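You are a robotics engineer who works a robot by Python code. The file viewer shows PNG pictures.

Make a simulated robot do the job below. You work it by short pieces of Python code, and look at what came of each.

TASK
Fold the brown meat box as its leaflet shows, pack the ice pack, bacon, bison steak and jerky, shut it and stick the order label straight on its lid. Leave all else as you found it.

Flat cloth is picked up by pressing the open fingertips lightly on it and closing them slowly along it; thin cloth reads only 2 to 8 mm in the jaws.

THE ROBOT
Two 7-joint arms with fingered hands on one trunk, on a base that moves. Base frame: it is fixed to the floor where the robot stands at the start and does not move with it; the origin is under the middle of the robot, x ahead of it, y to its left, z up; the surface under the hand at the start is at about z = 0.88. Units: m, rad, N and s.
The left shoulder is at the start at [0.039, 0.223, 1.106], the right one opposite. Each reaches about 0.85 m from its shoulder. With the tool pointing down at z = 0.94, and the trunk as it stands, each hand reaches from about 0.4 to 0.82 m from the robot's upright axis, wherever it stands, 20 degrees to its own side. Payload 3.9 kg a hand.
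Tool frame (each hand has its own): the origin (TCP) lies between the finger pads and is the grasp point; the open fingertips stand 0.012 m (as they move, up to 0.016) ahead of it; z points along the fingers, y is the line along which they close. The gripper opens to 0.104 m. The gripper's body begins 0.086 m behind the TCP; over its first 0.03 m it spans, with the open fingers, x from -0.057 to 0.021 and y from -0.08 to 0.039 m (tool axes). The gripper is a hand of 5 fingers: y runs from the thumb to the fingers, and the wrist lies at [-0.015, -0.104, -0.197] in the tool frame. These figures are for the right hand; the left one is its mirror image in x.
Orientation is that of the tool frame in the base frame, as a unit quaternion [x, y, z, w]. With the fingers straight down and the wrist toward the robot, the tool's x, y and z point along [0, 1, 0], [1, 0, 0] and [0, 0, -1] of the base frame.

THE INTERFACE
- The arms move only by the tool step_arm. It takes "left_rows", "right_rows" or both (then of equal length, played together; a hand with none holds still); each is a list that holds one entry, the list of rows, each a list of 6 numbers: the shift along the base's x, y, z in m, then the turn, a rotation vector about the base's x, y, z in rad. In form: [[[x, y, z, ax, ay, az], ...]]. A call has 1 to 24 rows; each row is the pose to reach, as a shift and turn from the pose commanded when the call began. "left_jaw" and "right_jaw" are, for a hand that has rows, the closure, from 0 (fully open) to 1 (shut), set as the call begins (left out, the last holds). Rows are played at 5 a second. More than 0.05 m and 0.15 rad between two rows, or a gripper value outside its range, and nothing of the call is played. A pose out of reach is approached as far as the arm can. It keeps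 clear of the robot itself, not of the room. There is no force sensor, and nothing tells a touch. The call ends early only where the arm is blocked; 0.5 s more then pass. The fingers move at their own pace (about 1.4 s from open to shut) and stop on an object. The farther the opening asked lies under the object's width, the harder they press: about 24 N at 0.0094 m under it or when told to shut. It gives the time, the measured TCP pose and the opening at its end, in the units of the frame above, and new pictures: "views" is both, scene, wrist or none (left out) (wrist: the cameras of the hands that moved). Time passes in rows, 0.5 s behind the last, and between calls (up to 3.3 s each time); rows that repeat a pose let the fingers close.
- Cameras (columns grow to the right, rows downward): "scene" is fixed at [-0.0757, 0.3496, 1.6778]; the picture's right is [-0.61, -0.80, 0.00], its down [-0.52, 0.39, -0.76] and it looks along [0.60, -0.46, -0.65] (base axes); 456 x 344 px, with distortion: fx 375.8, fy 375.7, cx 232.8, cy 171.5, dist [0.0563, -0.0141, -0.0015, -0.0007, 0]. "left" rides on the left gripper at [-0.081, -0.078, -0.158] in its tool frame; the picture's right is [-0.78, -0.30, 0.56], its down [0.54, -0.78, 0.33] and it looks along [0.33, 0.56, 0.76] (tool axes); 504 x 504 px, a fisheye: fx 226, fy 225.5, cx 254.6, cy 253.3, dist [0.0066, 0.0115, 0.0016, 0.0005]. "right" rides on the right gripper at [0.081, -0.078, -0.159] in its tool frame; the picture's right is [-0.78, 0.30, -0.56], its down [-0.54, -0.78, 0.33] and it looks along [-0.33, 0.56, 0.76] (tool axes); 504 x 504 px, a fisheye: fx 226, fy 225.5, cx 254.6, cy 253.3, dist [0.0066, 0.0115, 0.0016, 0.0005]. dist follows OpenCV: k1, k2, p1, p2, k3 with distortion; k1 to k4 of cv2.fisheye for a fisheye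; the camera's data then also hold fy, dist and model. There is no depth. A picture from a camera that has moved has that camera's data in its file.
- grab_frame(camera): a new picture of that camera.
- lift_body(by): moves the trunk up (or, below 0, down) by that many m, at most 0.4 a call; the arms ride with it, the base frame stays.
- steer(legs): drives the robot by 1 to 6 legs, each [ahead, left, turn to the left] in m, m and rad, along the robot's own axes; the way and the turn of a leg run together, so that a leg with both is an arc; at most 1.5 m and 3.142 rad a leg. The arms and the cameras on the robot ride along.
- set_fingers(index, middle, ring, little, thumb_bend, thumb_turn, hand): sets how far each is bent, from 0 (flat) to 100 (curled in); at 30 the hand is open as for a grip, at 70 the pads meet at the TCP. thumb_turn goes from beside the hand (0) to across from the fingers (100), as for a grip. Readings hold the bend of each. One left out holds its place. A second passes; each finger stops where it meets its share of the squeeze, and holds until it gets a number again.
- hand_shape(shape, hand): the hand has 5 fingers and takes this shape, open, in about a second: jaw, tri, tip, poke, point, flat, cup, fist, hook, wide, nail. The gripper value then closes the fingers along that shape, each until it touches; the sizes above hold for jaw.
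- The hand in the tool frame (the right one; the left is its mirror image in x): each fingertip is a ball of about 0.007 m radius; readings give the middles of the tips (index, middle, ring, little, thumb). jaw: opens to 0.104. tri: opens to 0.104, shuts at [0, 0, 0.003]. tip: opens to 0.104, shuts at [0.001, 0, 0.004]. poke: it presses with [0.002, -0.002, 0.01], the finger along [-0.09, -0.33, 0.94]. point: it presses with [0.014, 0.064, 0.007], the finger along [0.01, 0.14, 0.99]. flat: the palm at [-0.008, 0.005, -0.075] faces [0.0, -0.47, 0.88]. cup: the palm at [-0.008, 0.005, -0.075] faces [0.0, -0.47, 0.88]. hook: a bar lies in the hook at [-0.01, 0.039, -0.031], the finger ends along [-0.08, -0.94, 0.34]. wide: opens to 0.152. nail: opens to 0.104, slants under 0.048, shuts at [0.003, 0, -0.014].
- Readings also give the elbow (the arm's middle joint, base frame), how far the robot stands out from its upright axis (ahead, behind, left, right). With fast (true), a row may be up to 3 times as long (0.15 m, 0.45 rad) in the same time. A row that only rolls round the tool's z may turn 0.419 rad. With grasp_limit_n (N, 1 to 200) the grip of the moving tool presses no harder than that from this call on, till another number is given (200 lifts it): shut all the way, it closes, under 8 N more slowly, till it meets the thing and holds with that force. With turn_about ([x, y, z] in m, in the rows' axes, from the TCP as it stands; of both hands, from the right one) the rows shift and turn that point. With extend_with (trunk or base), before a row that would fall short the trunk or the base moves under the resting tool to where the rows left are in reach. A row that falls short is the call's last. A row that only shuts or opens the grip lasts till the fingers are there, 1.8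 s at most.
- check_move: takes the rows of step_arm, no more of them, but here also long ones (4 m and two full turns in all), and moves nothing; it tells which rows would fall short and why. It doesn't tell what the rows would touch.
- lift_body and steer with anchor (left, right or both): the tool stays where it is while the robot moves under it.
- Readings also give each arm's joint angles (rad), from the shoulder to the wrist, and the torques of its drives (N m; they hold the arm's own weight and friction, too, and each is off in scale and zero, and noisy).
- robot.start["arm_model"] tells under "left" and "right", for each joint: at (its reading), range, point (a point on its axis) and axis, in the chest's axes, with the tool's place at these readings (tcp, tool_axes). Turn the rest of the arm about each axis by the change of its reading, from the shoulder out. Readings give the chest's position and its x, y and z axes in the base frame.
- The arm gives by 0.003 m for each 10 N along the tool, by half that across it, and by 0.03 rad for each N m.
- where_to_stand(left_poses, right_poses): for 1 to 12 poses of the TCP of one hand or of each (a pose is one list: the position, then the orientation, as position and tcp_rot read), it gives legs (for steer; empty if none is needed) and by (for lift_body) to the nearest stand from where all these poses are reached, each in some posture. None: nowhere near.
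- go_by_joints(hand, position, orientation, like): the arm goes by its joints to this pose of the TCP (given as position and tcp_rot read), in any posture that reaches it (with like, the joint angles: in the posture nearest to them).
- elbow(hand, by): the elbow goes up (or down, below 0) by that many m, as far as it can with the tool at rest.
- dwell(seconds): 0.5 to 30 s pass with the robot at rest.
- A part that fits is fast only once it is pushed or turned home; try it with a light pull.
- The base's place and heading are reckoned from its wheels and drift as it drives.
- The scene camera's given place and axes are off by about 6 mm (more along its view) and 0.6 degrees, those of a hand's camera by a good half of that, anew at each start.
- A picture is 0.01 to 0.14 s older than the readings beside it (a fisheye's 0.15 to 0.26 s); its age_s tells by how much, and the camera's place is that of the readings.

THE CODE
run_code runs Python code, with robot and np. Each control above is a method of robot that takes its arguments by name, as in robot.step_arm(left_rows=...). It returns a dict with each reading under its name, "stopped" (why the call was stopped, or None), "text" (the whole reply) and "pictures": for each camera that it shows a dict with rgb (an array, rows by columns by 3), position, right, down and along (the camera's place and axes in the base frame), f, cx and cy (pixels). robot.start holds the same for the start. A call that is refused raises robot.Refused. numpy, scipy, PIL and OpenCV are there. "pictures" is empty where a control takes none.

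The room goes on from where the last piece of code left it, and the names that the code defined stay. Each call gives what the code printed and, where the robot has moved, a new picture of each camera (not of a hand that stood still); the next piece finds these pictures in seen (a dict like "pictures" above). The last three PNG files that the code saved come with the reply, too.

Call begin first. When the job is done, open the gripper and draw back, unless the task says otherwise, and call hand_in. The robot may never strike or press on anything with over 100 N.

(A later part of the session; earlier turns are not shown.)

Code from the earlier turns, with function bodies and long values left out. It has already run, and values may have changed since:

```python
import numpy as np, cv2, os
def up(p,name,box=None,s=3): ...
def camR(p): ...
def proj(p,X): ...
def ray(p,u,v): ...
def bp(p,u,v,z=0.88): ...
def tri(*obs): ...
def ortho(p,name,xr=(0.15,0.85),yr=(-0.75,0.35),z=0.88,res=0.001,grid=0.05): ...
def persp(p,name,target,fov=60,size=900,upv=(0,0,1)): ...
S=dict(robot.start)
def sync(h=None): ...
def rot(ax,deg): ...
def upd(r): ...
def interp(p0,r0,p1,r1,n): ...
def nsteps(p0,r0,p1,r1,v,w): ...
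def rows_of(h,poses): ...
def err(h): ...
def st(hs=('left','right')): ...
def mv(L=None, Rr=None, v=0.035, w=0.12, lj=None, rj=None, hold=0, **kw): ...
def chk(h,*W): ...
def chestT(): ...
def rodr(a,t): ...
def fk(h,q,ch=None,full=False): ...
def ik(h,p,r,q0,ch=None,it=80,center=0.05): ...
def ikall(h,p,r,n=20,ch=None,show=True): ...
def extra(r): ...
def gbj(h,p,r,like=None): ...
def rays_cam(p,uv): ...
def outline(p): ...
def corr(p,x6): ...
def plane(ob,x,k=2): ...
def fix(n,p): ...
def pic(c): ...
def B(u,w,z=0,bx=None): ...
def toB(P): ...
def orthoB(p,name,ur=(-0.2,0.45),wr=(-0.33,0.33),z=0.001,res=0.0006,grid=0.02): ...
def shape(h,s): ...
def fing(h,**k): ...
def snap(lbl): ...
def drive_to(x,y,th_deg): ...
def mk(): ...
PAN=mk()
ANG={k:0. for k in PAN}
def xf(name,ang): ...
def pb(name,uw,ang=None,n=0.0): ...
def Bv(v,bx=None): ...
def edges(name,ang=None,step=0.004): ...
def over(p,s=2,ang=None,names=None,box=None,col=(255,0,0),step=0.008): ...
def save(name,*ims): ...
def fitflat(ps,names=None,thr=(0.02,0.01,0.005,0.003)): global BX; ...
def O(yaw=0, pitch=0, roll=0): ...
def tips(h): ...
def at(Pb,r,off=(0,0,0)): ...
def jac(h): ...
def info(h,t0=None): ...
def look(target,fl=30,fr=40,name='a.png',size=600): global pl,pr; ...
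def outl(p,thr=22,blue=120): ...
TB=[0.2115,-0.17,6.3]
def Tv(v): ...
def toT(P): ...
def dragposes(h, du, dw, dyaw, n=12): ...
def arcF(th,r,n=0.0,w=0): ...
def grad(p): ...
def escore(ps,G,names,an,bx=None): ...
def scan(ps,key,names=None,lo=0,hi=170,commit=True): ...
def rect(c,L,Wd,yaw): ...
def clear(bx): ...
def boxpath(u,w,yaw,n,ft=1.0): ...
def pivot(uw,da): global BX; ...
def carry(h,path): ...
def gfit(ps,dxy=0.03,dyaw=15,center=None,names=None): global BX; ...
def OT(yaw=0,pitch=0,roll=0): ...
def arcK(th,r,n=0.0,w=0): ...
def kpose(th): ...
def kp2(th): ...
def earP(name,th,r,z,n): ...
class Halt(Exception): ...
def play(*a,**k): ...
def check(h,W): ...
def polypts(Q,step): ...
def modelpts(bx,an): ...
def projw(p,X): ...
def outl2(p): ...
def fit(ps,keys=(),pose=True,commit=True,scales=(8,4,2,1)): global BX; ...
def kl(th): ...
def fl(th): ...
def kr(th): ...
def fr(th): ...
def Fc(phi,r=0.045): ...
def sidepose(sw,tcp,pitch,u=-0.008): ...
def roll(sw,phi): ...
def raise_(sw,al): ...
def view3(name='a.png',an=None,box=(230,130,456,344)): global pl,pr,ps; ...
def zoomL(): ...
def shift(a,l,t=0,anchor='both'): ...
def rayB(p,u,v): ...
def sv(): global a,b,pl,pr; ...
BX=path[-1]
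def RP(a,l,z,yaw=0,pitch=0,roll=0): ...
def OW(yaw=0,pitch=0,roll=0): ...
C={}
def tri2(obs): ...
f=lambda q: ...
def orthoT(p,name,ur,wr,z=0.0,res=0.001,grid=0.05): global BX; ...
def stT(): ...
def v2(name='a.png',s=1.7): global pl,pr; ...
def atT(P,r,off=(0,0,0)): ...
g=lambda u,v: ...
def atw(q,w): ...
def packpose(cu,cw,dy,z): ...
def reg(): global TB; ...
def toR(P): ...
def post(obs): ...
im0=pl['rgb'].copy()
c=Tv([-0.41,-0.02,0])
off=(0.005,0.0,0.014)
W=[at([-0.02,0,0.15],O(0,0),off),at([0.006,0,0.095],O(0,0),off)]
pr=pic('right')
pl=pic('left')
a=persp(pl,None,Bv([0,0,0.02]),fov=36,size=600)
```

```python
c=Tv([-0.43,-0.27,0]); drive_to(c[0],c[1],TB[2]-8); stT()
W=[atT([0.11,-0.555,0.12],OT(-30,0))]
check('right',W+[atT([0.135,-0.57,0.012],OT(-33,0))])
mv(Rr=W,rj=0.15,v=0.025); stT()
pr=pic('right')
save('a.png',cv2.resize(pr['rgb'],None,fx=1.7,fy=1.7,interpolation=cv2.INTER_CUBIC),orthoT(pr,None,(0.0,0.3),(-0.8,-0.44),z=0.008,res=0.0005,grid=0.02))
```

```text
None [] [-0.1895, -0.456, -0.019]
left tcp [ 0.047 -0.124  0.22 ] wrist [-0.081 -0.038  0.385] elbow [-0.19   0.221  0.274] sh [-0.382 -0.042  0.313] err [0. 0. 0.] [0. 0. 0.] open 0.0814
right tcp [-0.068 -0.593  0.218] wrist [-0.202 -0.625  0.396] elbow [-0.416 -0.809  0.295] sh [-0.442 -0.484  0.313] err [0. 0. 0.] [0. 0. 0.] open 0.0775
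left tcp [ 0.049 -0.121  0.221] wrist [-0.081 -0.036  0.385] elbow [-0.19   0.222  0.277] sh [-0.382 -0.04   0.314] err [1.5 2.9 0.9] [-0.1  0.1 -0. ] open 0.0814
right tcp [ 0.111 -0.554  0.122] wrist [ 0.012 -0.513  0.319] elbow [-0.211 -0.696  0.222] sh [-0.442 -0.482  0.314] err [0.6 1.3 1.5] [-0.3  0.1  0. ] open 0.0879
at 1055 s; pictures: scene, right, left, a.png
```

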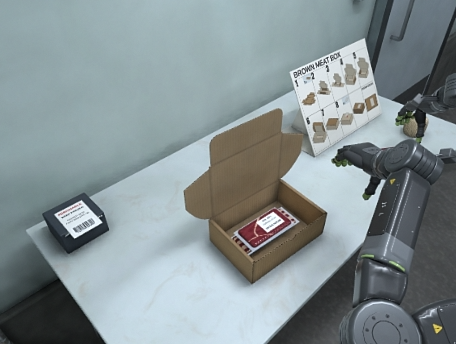

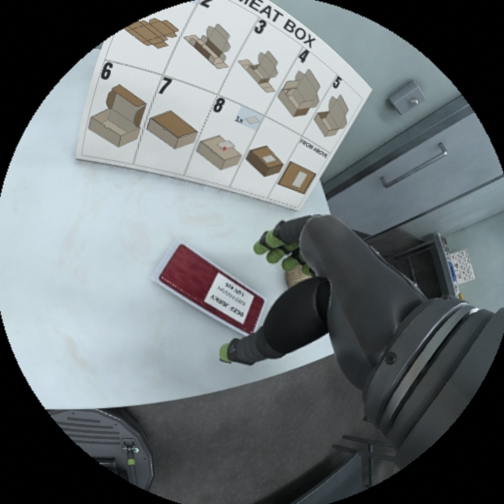

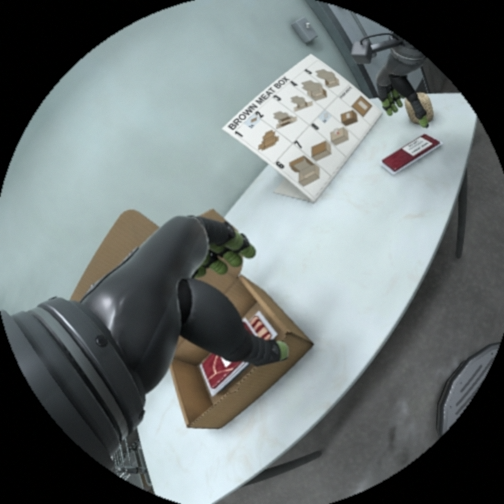

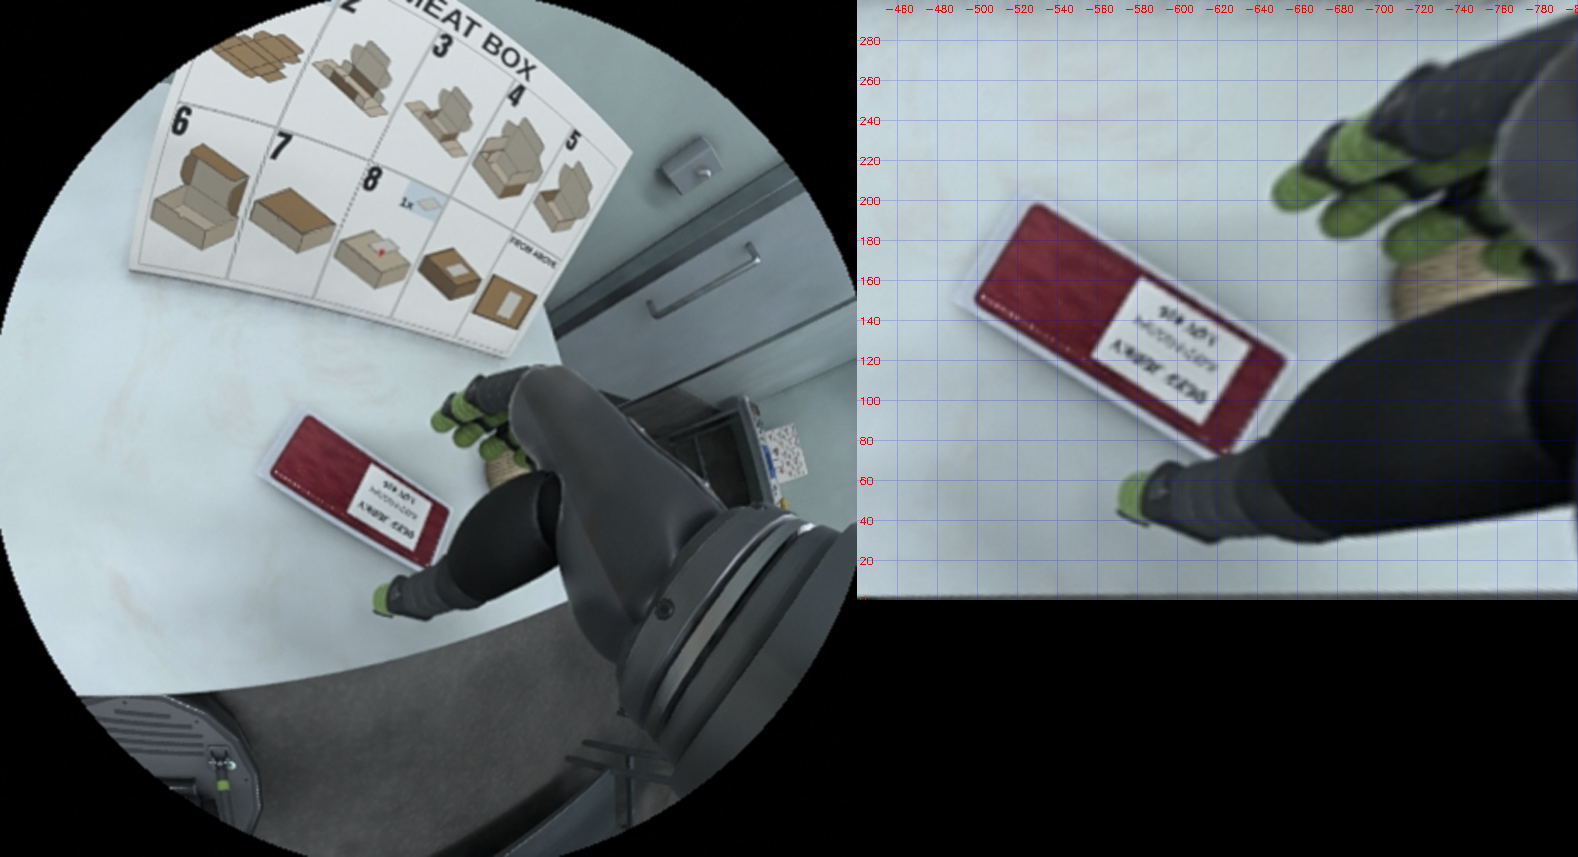

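```python
pleaf=pr
mv(Rr=atT([0.1385,-0.573,0.04],OT(-32,0)),rj=0.2,v=0.015)
mv(Rr=atT([0.1385,-0.573,0.0105],OT(-32,0)),v=0.007); print(err('right'),toT(tips('right')).round(3))
mv(Rr=(None,None),rj=0.58,hold=4); print(S['right_opening'],err('right'))
mv(Rr=atT([0.1385,-0.57,0.05],OT(-32,0)),v=0.008); print(S['right_opening'])
pr=pic('right'); im0=pr['rgb'].copy()
mv(Rr=atT([0.13,-0.54,0.10],OT(-25,0)),v=0.012,hold=5); print(S['right_opening'])
pr=pic('right')
save('a.png',*[cv2.resize(i[170:420,130:380],None,fx=2.6,fy=2.6,interpolation=cv2.INTER_CUBIC) for i in (im0,pr['rgb'])])
bl=bp(pleaf,*f((129,270)),0.881); br=bp(pleaf,*f((508,358)),0.881); upv=(C['tl']-C['bl']+C['tr']-C['br'])/2
U,V=np.meshgrid(np.linspace(0.38,1,1300),np.linspace(0.5,0,750))
X=bl+U[...,None]*(br-bl)+V[...,None]*upv
uv=proj(pleaf,X).astype(np.float32); save('b.png',cv2.remap(np.ascontiguousarray(pleaf['rgb']),uv[...,0],uv[...,1],cv2.INTER_CUBIC))
```

```text
(array([-0.9,  2.5,  3. ]), array([-0.2, -0.1,  0.1])) [[ 0.182 -0.591  0.01 ]
 [ 0.174 -0.606  0.01 ]
 [ 0.166 -0.62   0.013]
 [ 0.156 -0.631  0.028]
 [ 0.097 -0.544  0.01 ]]
0.0511 (array([-0.7,  2.7,  3.1]), array([-0.1, -0.1,  0.1]))
0.0508
0.0509
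at 1064 s; pictures: scene, right, a.png, b.png
```

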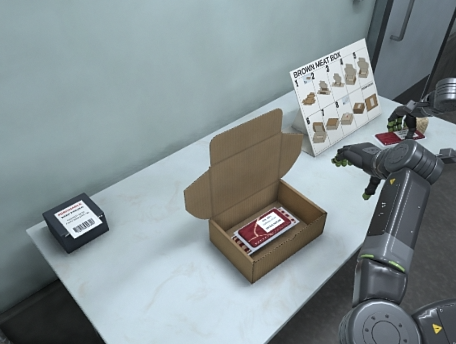

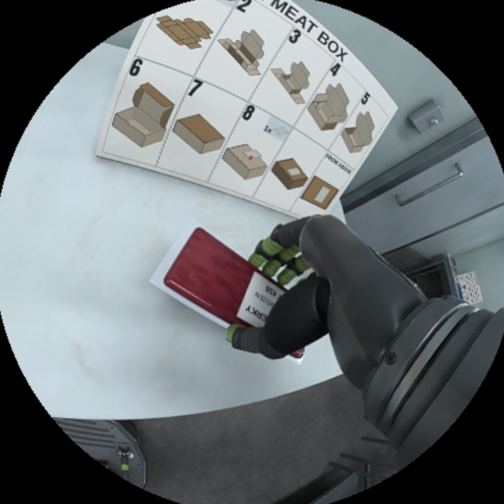

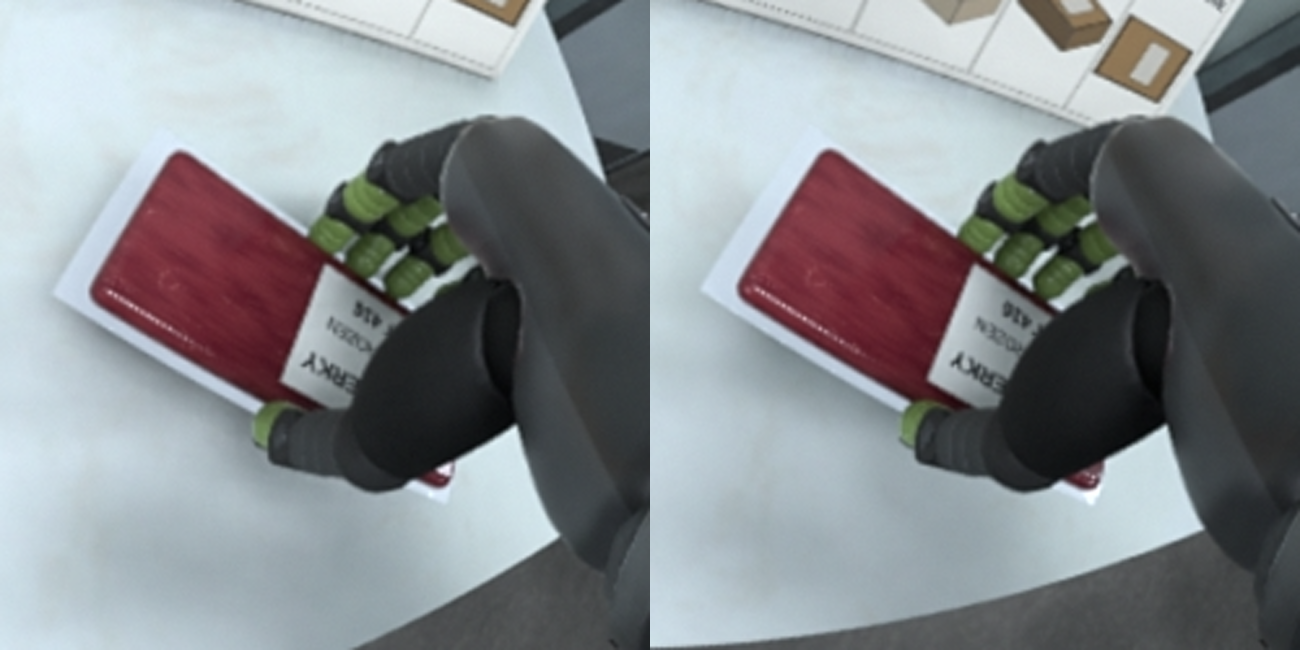

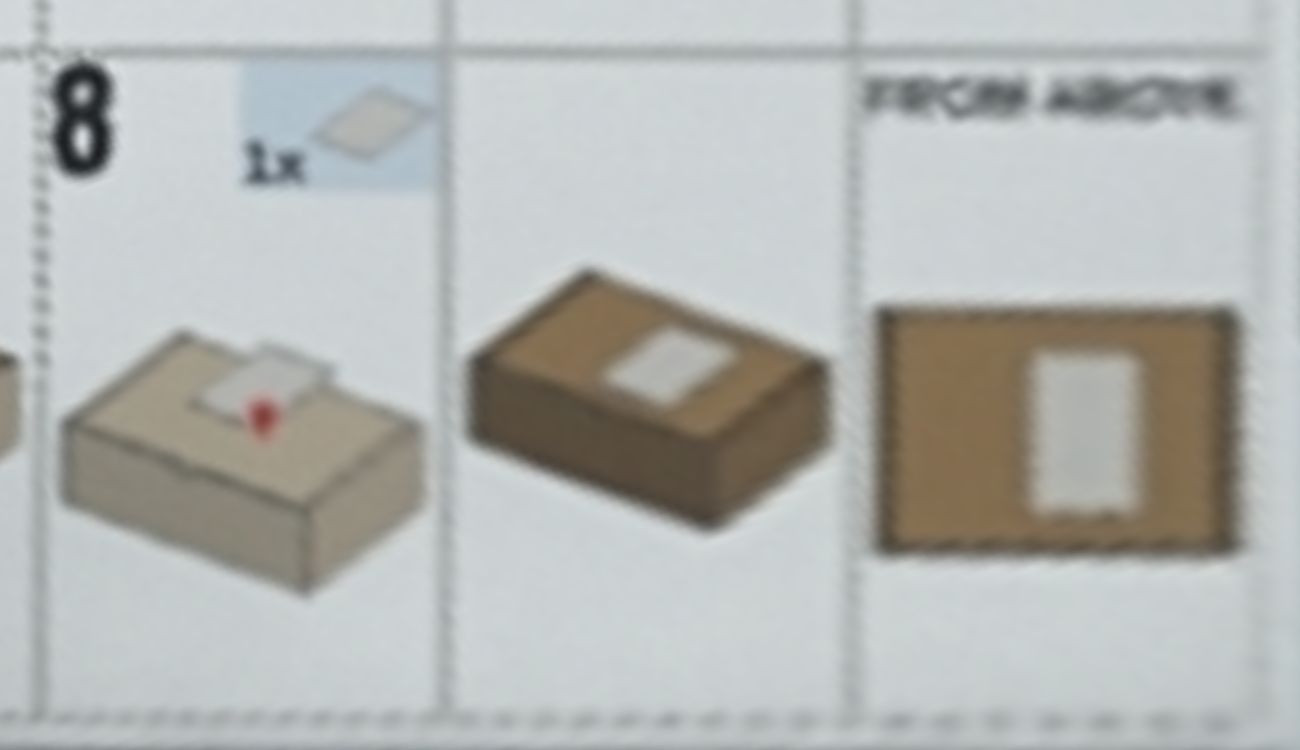

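```python
mv(Rr=RP(0.47,-0.2,1.08,0,0),v=0.02,w=0.08)
c=Tv([-0.41,0.09,0]); drive_to(c[0],c[1],3); stT()
pl=pic('left'); pr=pic('right'); gfit([pl,pr],0.03,4); reg()
off=(-0.006,0.0,0.0135)
W=[at([-0.02,0,0.15],O(0,0),off),at([0.006,0,0.095],O(0,0),off)]
check('right',W+[at([0.007,0,0.045],O(0,0),off)])
mv(Rr=W,v=0.02,w=0.08); st(('right',))
pr=pic('right'); pl=pic('left'); fit([pl,pr],(),True)
save('a.png',over(pr,1.6,step=0.012),orthoB(pr,None,(-0.12,0.12),(-0.15,0.15),z=0.103,res=0.0005))
```

```text
None [] [-0.2145, -0.1133, 0.052]
left tcp [0.057 0.254 0.221] wrist [-0.076  0.33   0.386] elbow [-0.205  0.579  0.273] sh [-0.377  0.306  0.315] err [0. 0. 0.] [0. 0. 0.] open 0.0814
right tcp [ 0.044 -0.148  0.205] wrist [-0.061 -0.155  0.403] elbow [-0.197 -0.382  0.251] sh [-0.408 -0.139  0.315] err [0. 0. 0.] [0. 0. 0.] open 0.051
fit [ 0.391  -0.1093  1.9319] {} n 954 rms 0.58
right [0.3981, -0.1041, 0.9869] err [ 1.3 -1.   0.4] [-0.2  0.2  0.2] open 0.0509 q [1.31, 0.2, -1.13, 1.33, 0.65, -1.49, 0.96] el [0.1338, -0.3691, 1.1059]
fit [ 0.3904 -0.1086  1.9172] {} n 1110 rms 0.55
at 1073 s; pictures: scene, right, left, a.png
```

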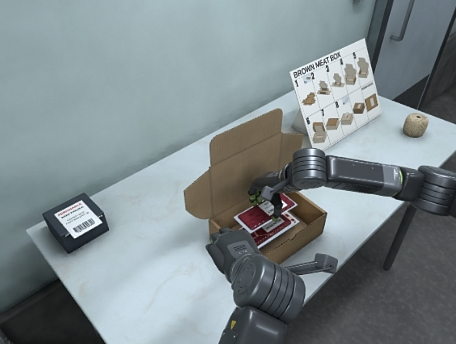

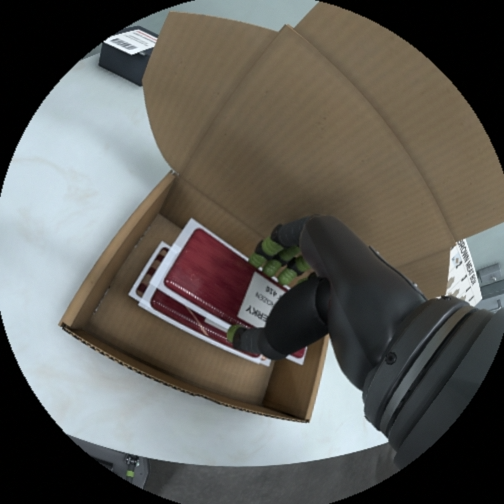

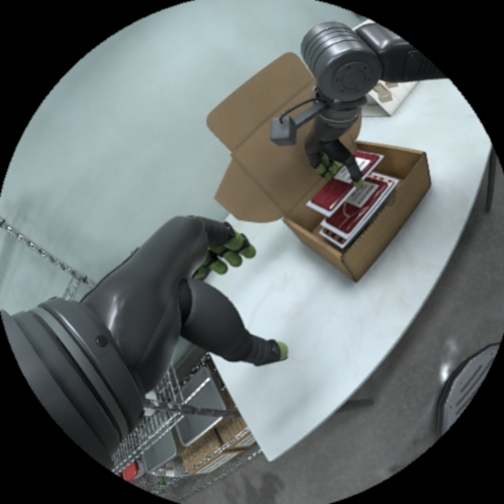

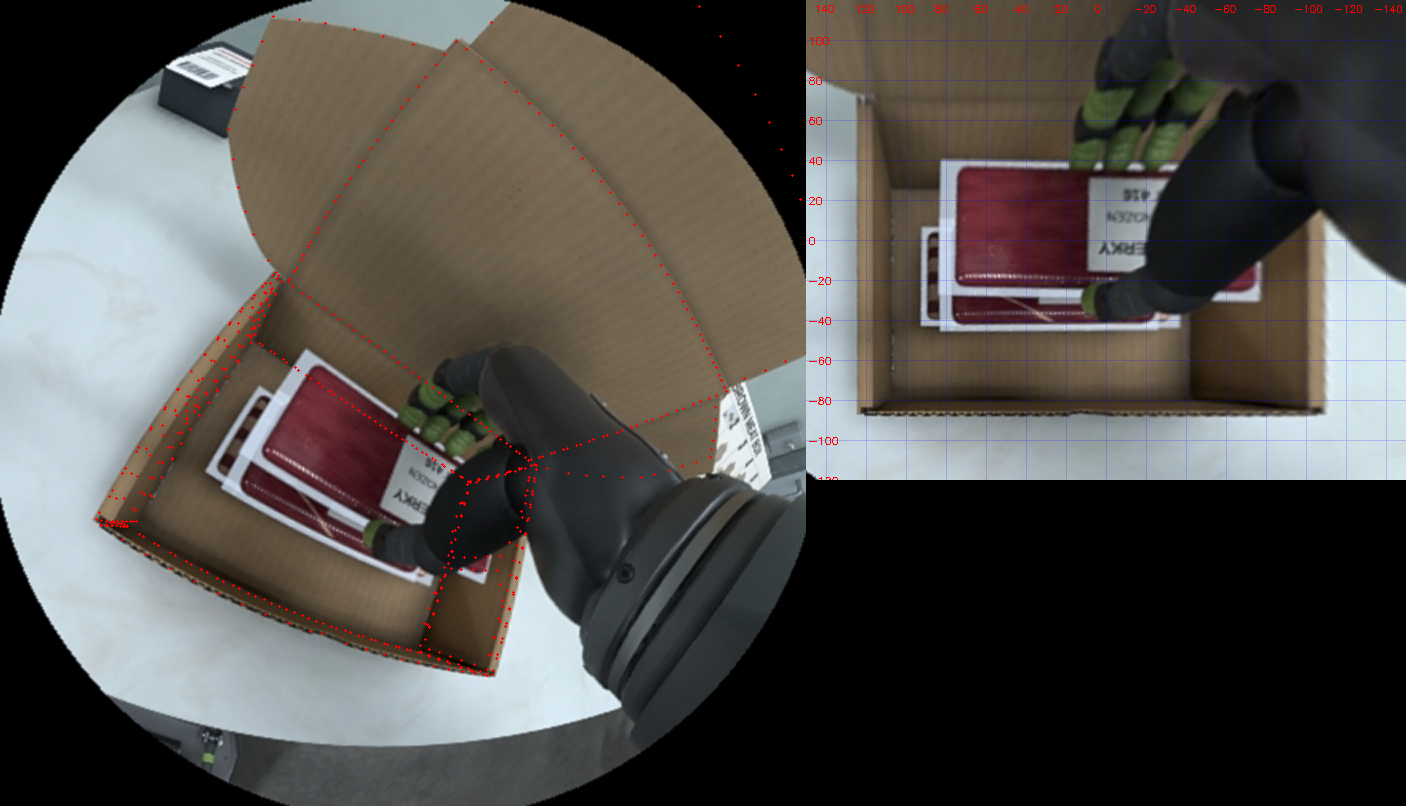

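```python
mv(Rr=at([0.006,0.001,0.058],O(1,0),off),v=0.015)
for z in (0.050,0.046,0.043,0.040):
    mv(Rr=at([0.006,0.001,z],O(1,0),off),v=0.005); e=err('right'); print(z,e)
    if e[0][2]>2: break
mv(Rr=(None,None),rj=0.28,hold=2); print(S['right_opening'])
mv(Rr=at([0.004,0.0,0.075],O(1,0),off),v=0.01)
mv(Rr=[at([-0.03,-0.01,0.14],O(0,0),off),at([-0.12,-0.2,0.2],O(25,20))],v=0.025)
pr=pic('right'); pl=pic('left'); fit([pl,pr],('D','T','Dl','Dr'),True); reg()
view3('a.png',box=(160,100,386,314))
print({k:PAN[k] for k in ('K','D','T','Dl','Dr')})
```

```text
0.05 (array([ 0.9,  0.2, -0.5]), array([-0.2,  0.2, -0.3]))
0.046 (array([ 0.2, -0.5,  2.1]), array([-0.2, -0. , -0.2]))
0.0754
fit [ 0.3927 -0.1086  2.0627] {'D': 3.7, 'T': -15.3, 'Dl': -4.0, 'Dr': 5.4} n 1027 rms 0.51
{'K': ('floor', (0.0875, 0), (0, -1), [(0.0875, -0.125), (0.171, -0.125), (0.171, 0.125), (0.0875, 0.125)]), 'D': ('K', (0.171, 0), (0, -1), [(0.171, -0.117), (0.34, -0.117), (0.34, 0.117), (0.171, 0.117)]), 'T': ('D', (0.34, 0), (0, -1), [(0.34, -0.112), (0.398, -0.112), (0.411, -0.106), (0.416, -0.094), (0.416, 0.094), (0.411, 0.106), (0.398, 0.112), (0.34, 0.112)]), 'Dl': ('D', (0, 0.117), (1, 0), [(0.174, 0.117), (0.178, 0.136), (0.19, 0.152), (0.215, 0.172), (0.245, 0.19), (0.309, 0.19), (0.333, 0.117)]), 'Dr': ('D', (0, -0.117), (-1, 0), [(0.174, -0.117), (0.178, -0.136), (0.19, -0.152), (0.215, -0.172), (0.245, -0.19), (0.309, -0.19), (0.333, -0.117)])}
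at 1082 s; pictures: scene, right, a.png
```

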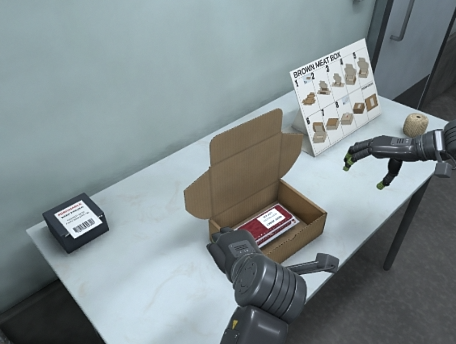

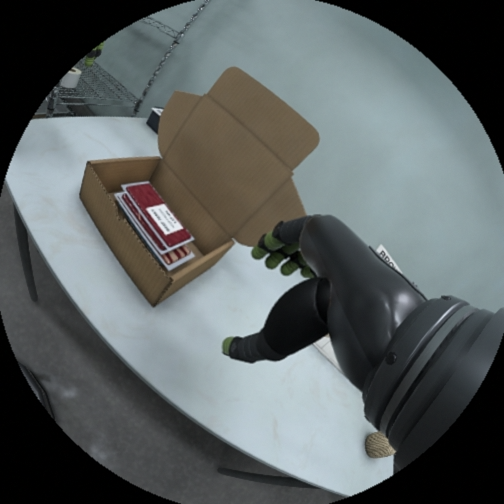

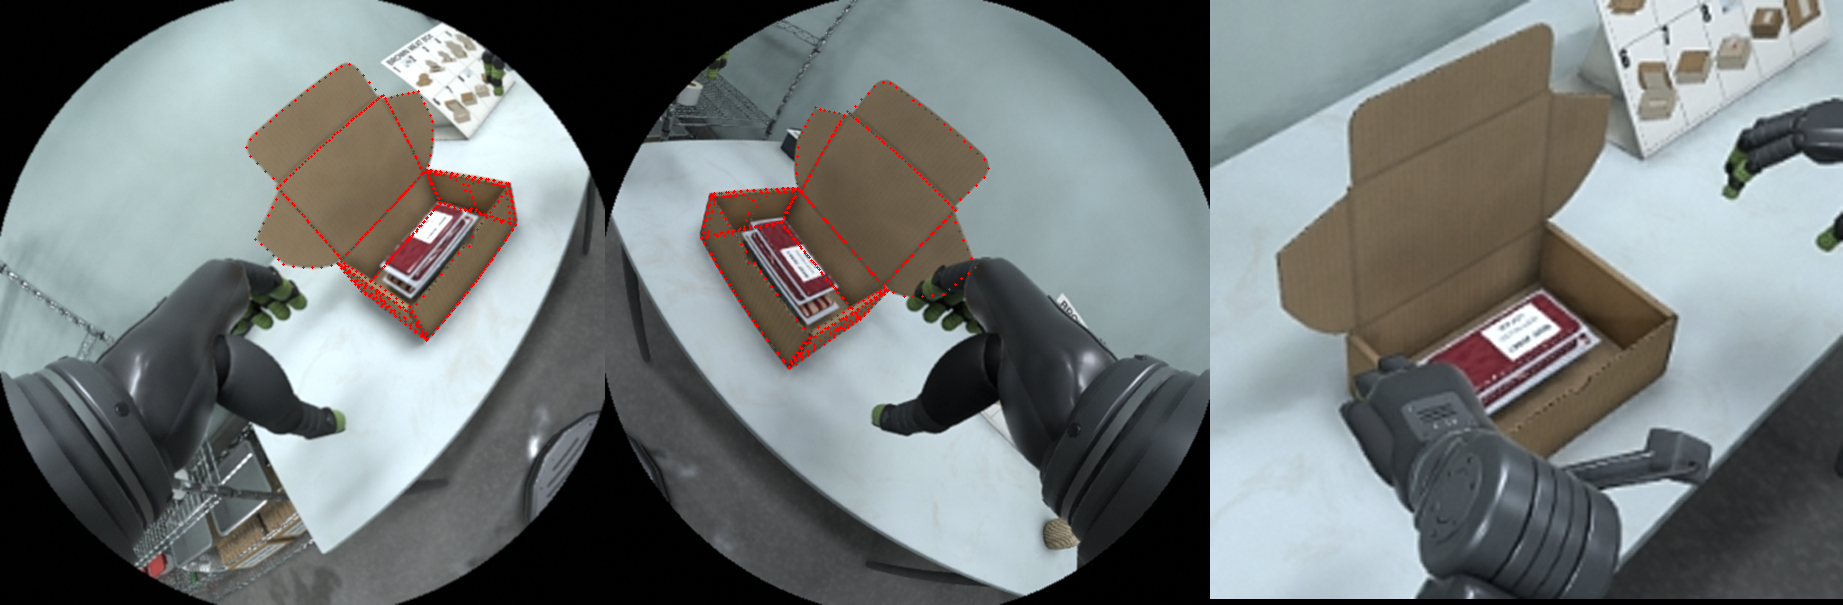

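```python
ANG.update(D=0,T=0,Dl=0,Dr=0,K=90)
pL=at([-0.12,0.2,0.2],O(-25,20)); mv(L=pL,v=0.025)
pr=pic('right'); pl=pic('left'); ps=pic('scene'); fit([pl,pr],(),True)
def vert(p,u0=0.0865,wr=(-0.22,0.22),zr=(0.06,0.36),res=0.0005,grid=0.02):
    W,Z=np.meshgrid(np.arange(wr[1],wr[0],-res),np.arange(zr[1],zr[0],-res))
    uv=proj(p,B(np.full_like(W,u0),W,Z)).astype(np.float32)
    im=cv2.remap(np.ascontiguousarray(p['rgb']),uv[...,0],uv[...,1],cv2.INTER_CUBIC); ov=im.copy()
    zs=np.arange(np.ceil(zr[0]/grid)*grid,zr[1],grid); ws=np.arange(np.ceil(wr[0]/grid)*grid,wr[1],grid)
    for x in zs: r=int(round((zr[1]-x)/res)); cv2.line(ov,(0,r),(im.shape[1],r),(0,0,255),1)
    for y in ws: c=int(round((wr[1]-y)/res)); cv2.line(ov,(c,0),(c,im.shape[0]),(0,0,255),1)
    im=cv2.addWeighted(ov,0.18,im,0.82,0)
    for x in zs: r=int(round((zr[1]-x)/res)); cv2.putText(im,'%d'%round(x*1000),(2,r+4),0,0.35,(255,0,0),1)
    for y in ws: c=int(round((wr[1]-y)/res)); cv2.putText(im,'%d'%round(y*1000),(c-12,12),0,0.33,(255,0,0),1)
    return im
save('a.png',vert(pl),vert(pr))
```

```text
fit [ 0.3929 -0.1084  2.0488] {} n 1012 rms 0.53
at 1082 s; pictures: scene, left, a.png
```

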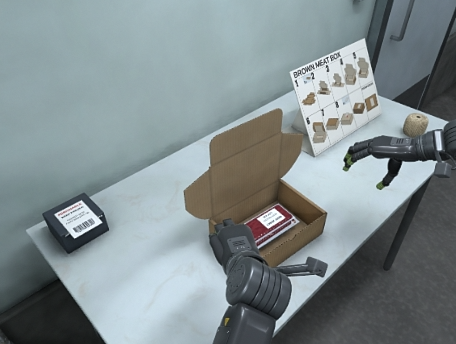

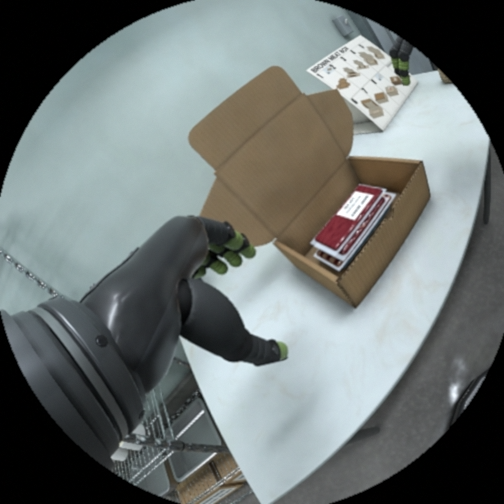

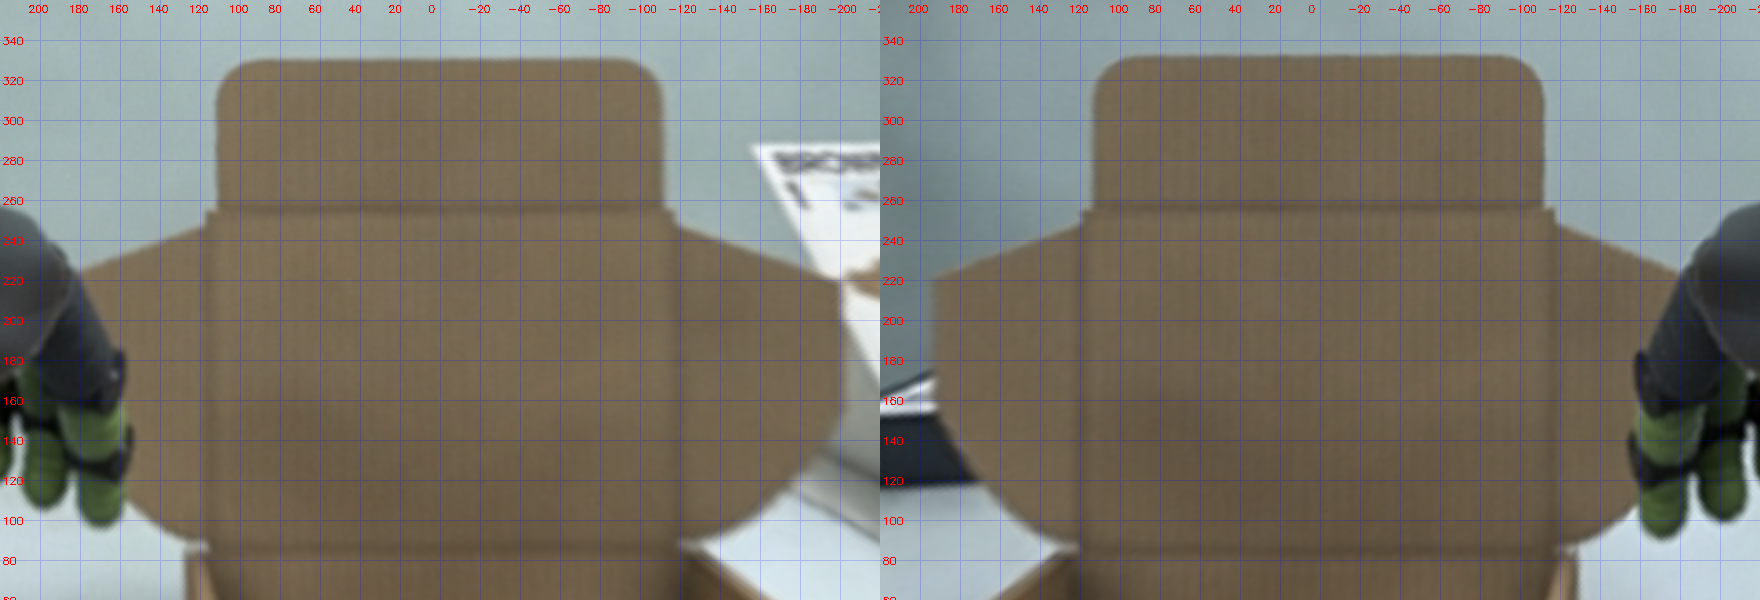

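```python
ANG.update(Dl=2,Dr=7)
pL=at([-0.11,0.33,0.2],O(-50,25)); pR=at([-0.10,-0.07,0.39],O(0,0))
check('left',[pL]); check('right',[at([-0.13,-0.15,0.33],O(10,10)),pR])
mv(L=[pL],Rr=[at([-0.13,-0.15,0.33],O(10,10)),pR],rj=0.5,v=0.03)
c=Bv([-0.43,0.0,0]); drive_to(c[0],c[1],BX[2]); st()
print(toB(S['left_position']).round(3),toB(S['right_position']).round(3))
pr=pic('right'); pl=pic('left'); fit([pl,pr],(),True); reg()
view3('a.png',box=(160,100,386,314))
```

```text
None [] [-0.038, -0.1253, 0.027]
left [0.4494, 0.1944, 1.0777] err [0. 0. 0.] [0. 0. 0.] open 0.0814 q [1.03, 1.3, -0.83, 1.72, 2.08, -0.87, -0.71] el [0.0526, 0.4115, 1.1521]
right [0.466, -0.2037, 1.2664] err [0. 0. 0.] [0. 0. 0.] open 0.052 q [1.98, 0.45, -1.22, 1.53, 1.31, -1.8, 1.02] el [0.2669, -0.4679, 1.3132]
[0.067 0.301 0.2  ] [ 0.07  -0.098  0.388]
fit [ 0.3928 -0.1094  1.7585] {} n 970 rms 0.45
at 1087 s; pictures: scene, right, left, a.png
```

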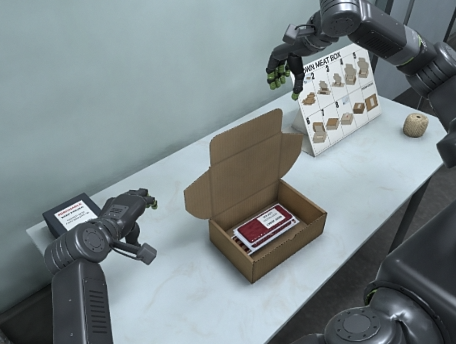

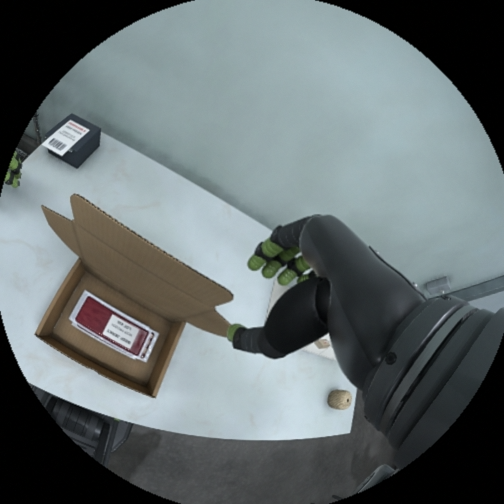

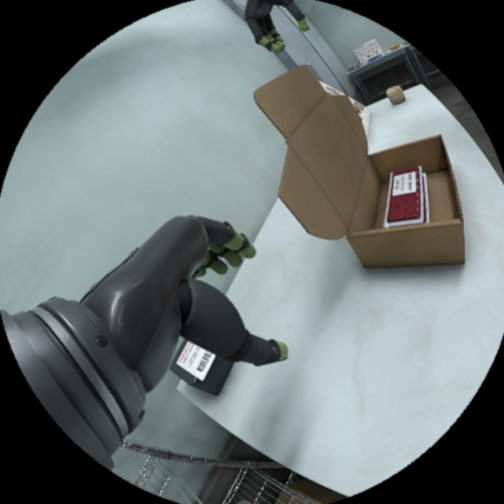

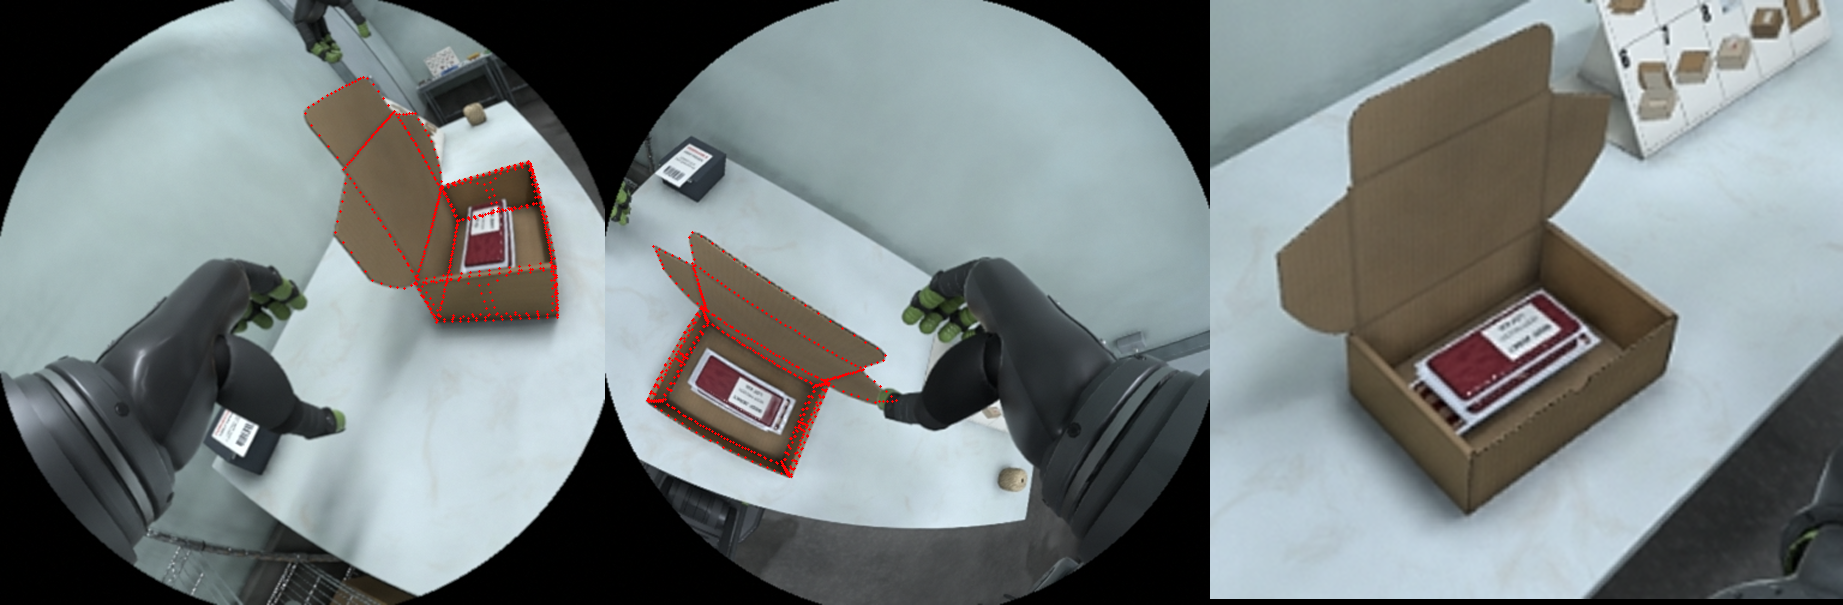

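```python
def dustP(sw,al,d=0.056,z=0.19,gap=0.0085,pitch=45):
    a=np.radians(al); P=np.array([0.0875,0.117])+d*np.array([-np.sin(a),np.cos(a)])+gap*np.array([np.cos(a),np.sin(a)])
    yaw=np.interp(al,[0,50,140],[-80,-80,-40])
    return at([P[0],sw*P[1],z],O(sw*yaw,pitch),(-sw*0.014,0.063,0.0))
A=np.r_[-20,np.linspace(-10,136,20)]
pre=[at([0.115,0.25,0.19],O(-80,45),(-0.014,0.063,0))]
check('left',pre+[dustP(1,a) for a in A])
hold=at([0.0875,-0.03,0.283],O(-3,0)); check('right',[hold])
shape('left','point')
mv(L=pre,Rr=[at([0.0875,-0.03,0.36],O(-3,0))],v=0.025)
mv(Rr=hold,v=0.015); mv(Rr=(None,None),rj=1.0,hold=3)
mv(L=dustP(1,-20),v=0.015); st(); print(toB(tips('left')).round(3))
view3('a.png',box=(130,60,356,274))
```

```text
left [0.5065, 0.1065, 1.0228] err [-0.4 -0.7 -0.7] [-0.3 -0.1  0.3] open 0.096 q [1.0, 0.78, -0.75, 1.09, 2.43, -1.3, -1.42] el [0.1689, 0.3256, 1.0685]
right [0.4789, -0.1381, 1.1625] err [-2.3 -1.4  1.5] [0.1 0.1 0.4] open 0.0002 q [1.82, 0.34, -1.33, 1.6, 1.16, -1.69, 1.23] el [0.292, -0.4295, 1.2666]
[[0.115 0.167 0.189]
 [0.123 0.259 0.18 ]
 [0.136 0.267 0.183]
 [0.146 0.274 0.185]
 [0.104 0.207 0.186]]
at 1098 s; pictures: scene, right, left, a.png
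```

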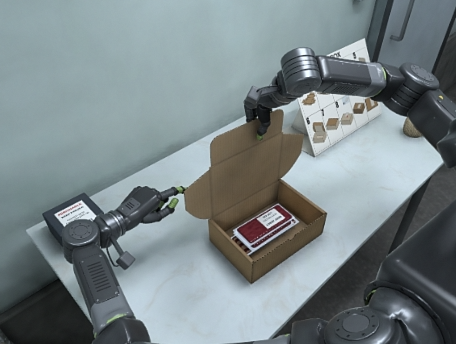

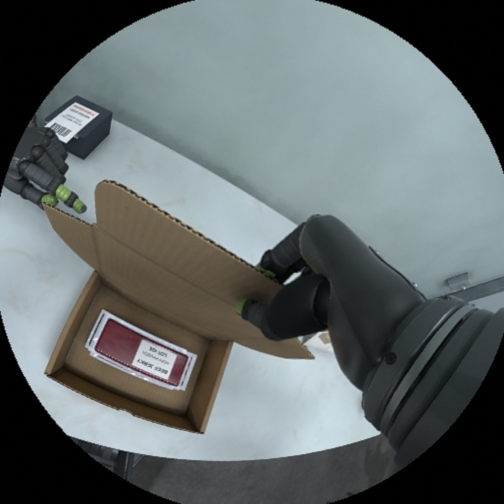

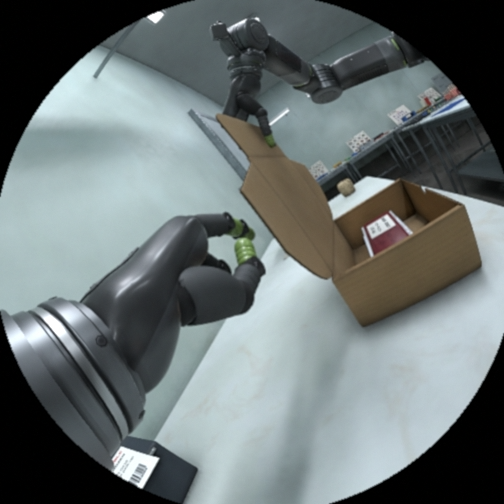

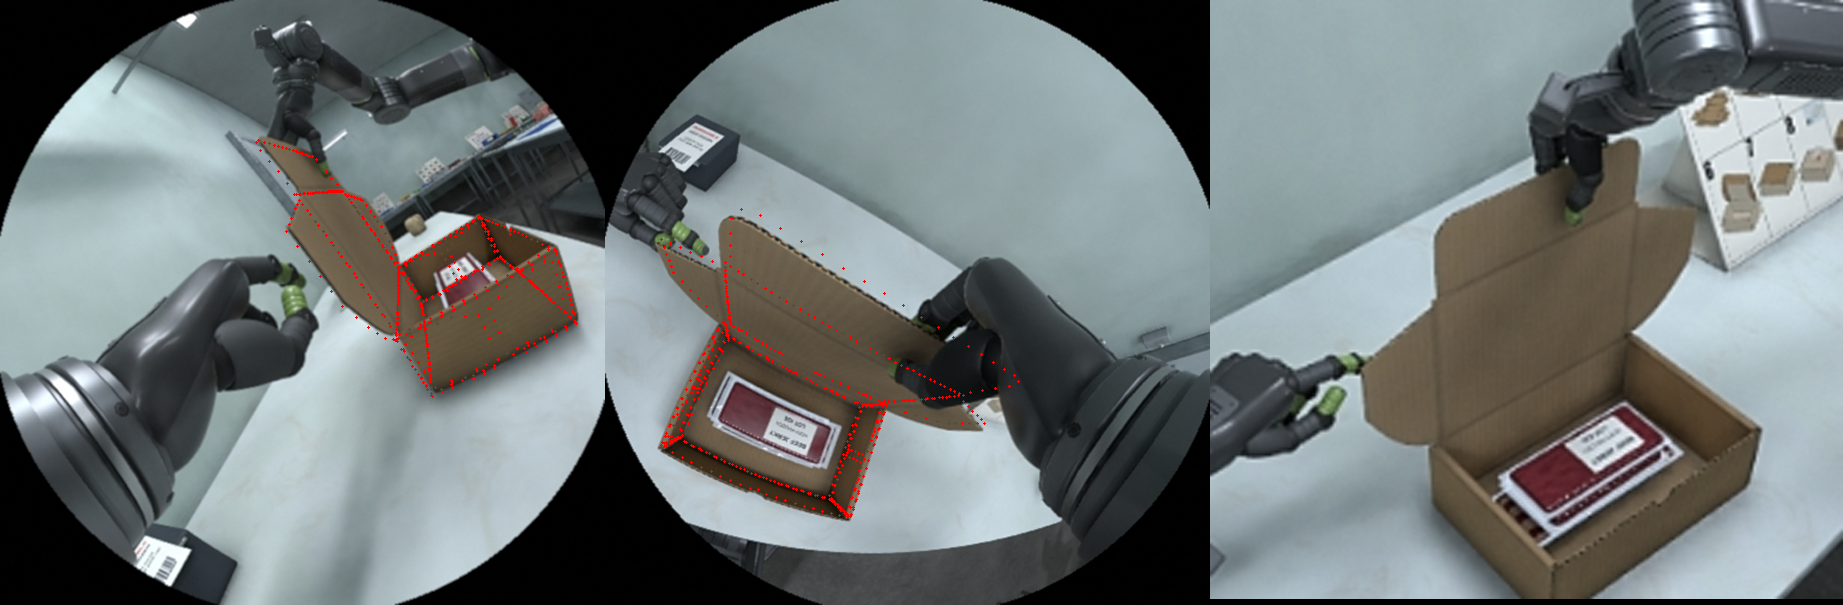

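```python
mv(L=[dustP(1,a) for a in np.linspace(-10,95,15)],v=0.01,w=0.06); print(err('left'),err('right'))
view3('a.png',{'Dl':95},box=(130,60,356,274))
```

```text
(array([-2.4, -0.4,  0.3]), array([-0.1, -0.2,  0.1])) (array([-2.4,  0.4,  0.9]), array([0.2, 0.1, 0.4]))
at 1102 s; pictures: scene, left, a.png
```

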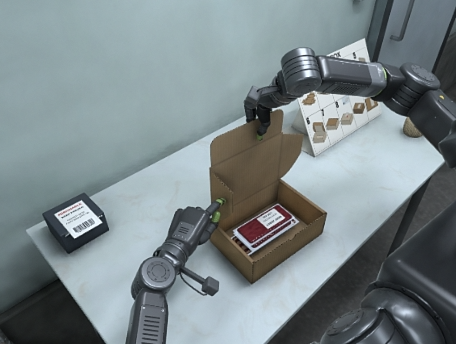

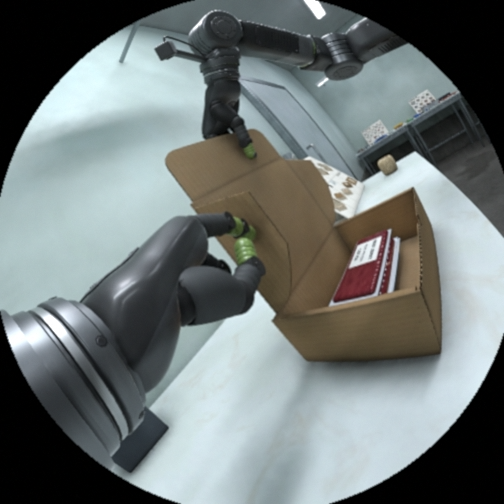

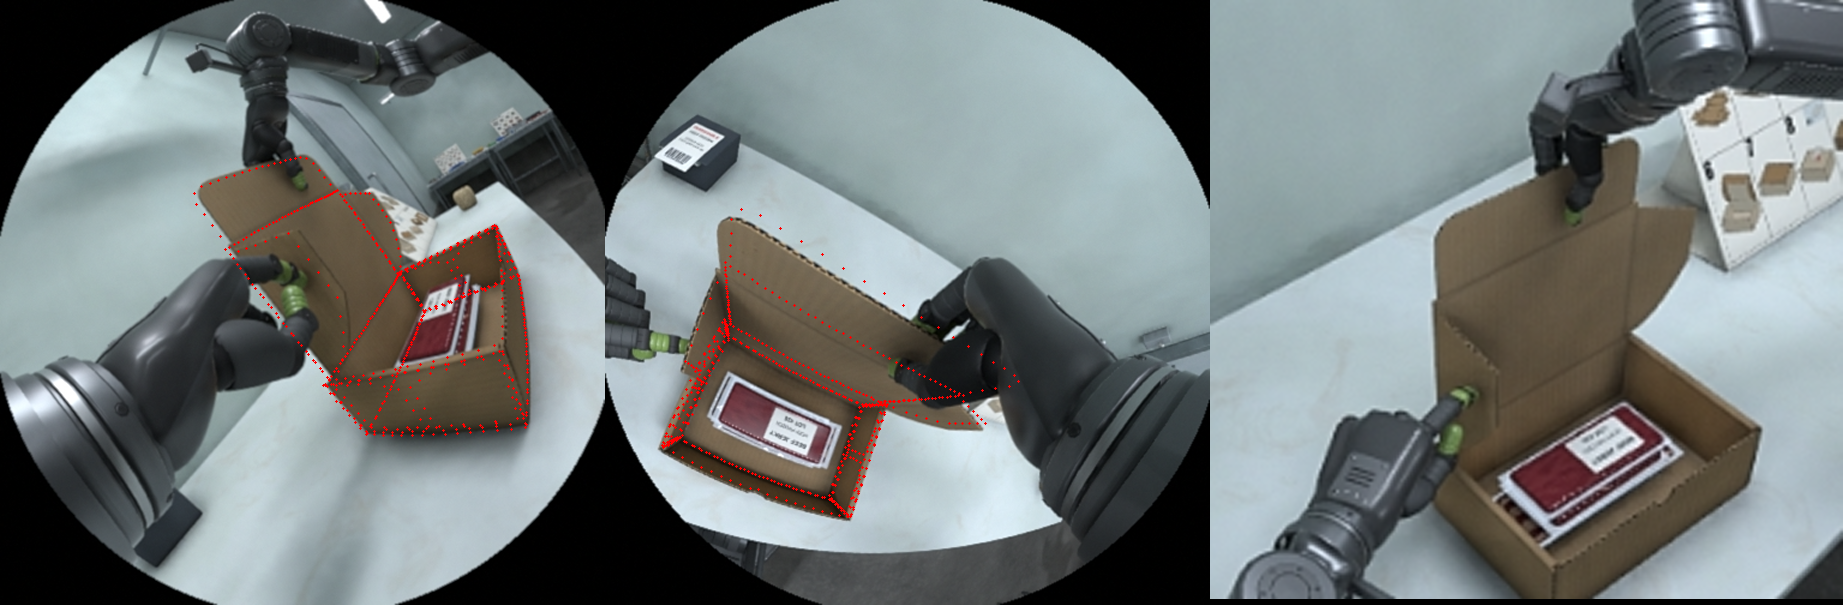

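```python
mv(L=[dustP(1,a) for a in np.linspace(100,137,8)],v=0.008,w=0.06); print(err('left'),err('right'))
pl=pic('left'); pr=pic('right'); scan([pl,pr],'Dl',lo=100,hi=160); im=over(pr,1.2,step=0.012)
mv(L=[dustP(1,a) for a in np.linspace(130,80,6)]+[at([0.0,0.2,0.19],O(-55,40),(-0.014,0.063,0))],v=0.012,w=0.08)
pl=pic('left'); pr=pic('right'); scan([pl,pr],'Dl',lo=60,hi=130)
save('a.png',im,over(pr,1.2,step=0.012),over(pl,1.2,step=0.012))
```

```text
(array([-2.5, -0.2,  1.6]), array([-0.4, -0.4,  0.3])) (array([-1.4, -1.2,  1.3]), array([0.1, 0.2, 0.3]))
Dl [(np.float64(106.0), np.float64(51.4)), (np.float64(125.0), np.float64(51.0)), (np.float64(133.0), np.float64(43.1))]
Dl [(np.float64(86.0), np.float64(69.0)), (np.float64(92.0), np.float64(63.0)), (np.float64(128.0), np.float64(51.6))]
at 1108 s; pictures: scene, left, a.png
```

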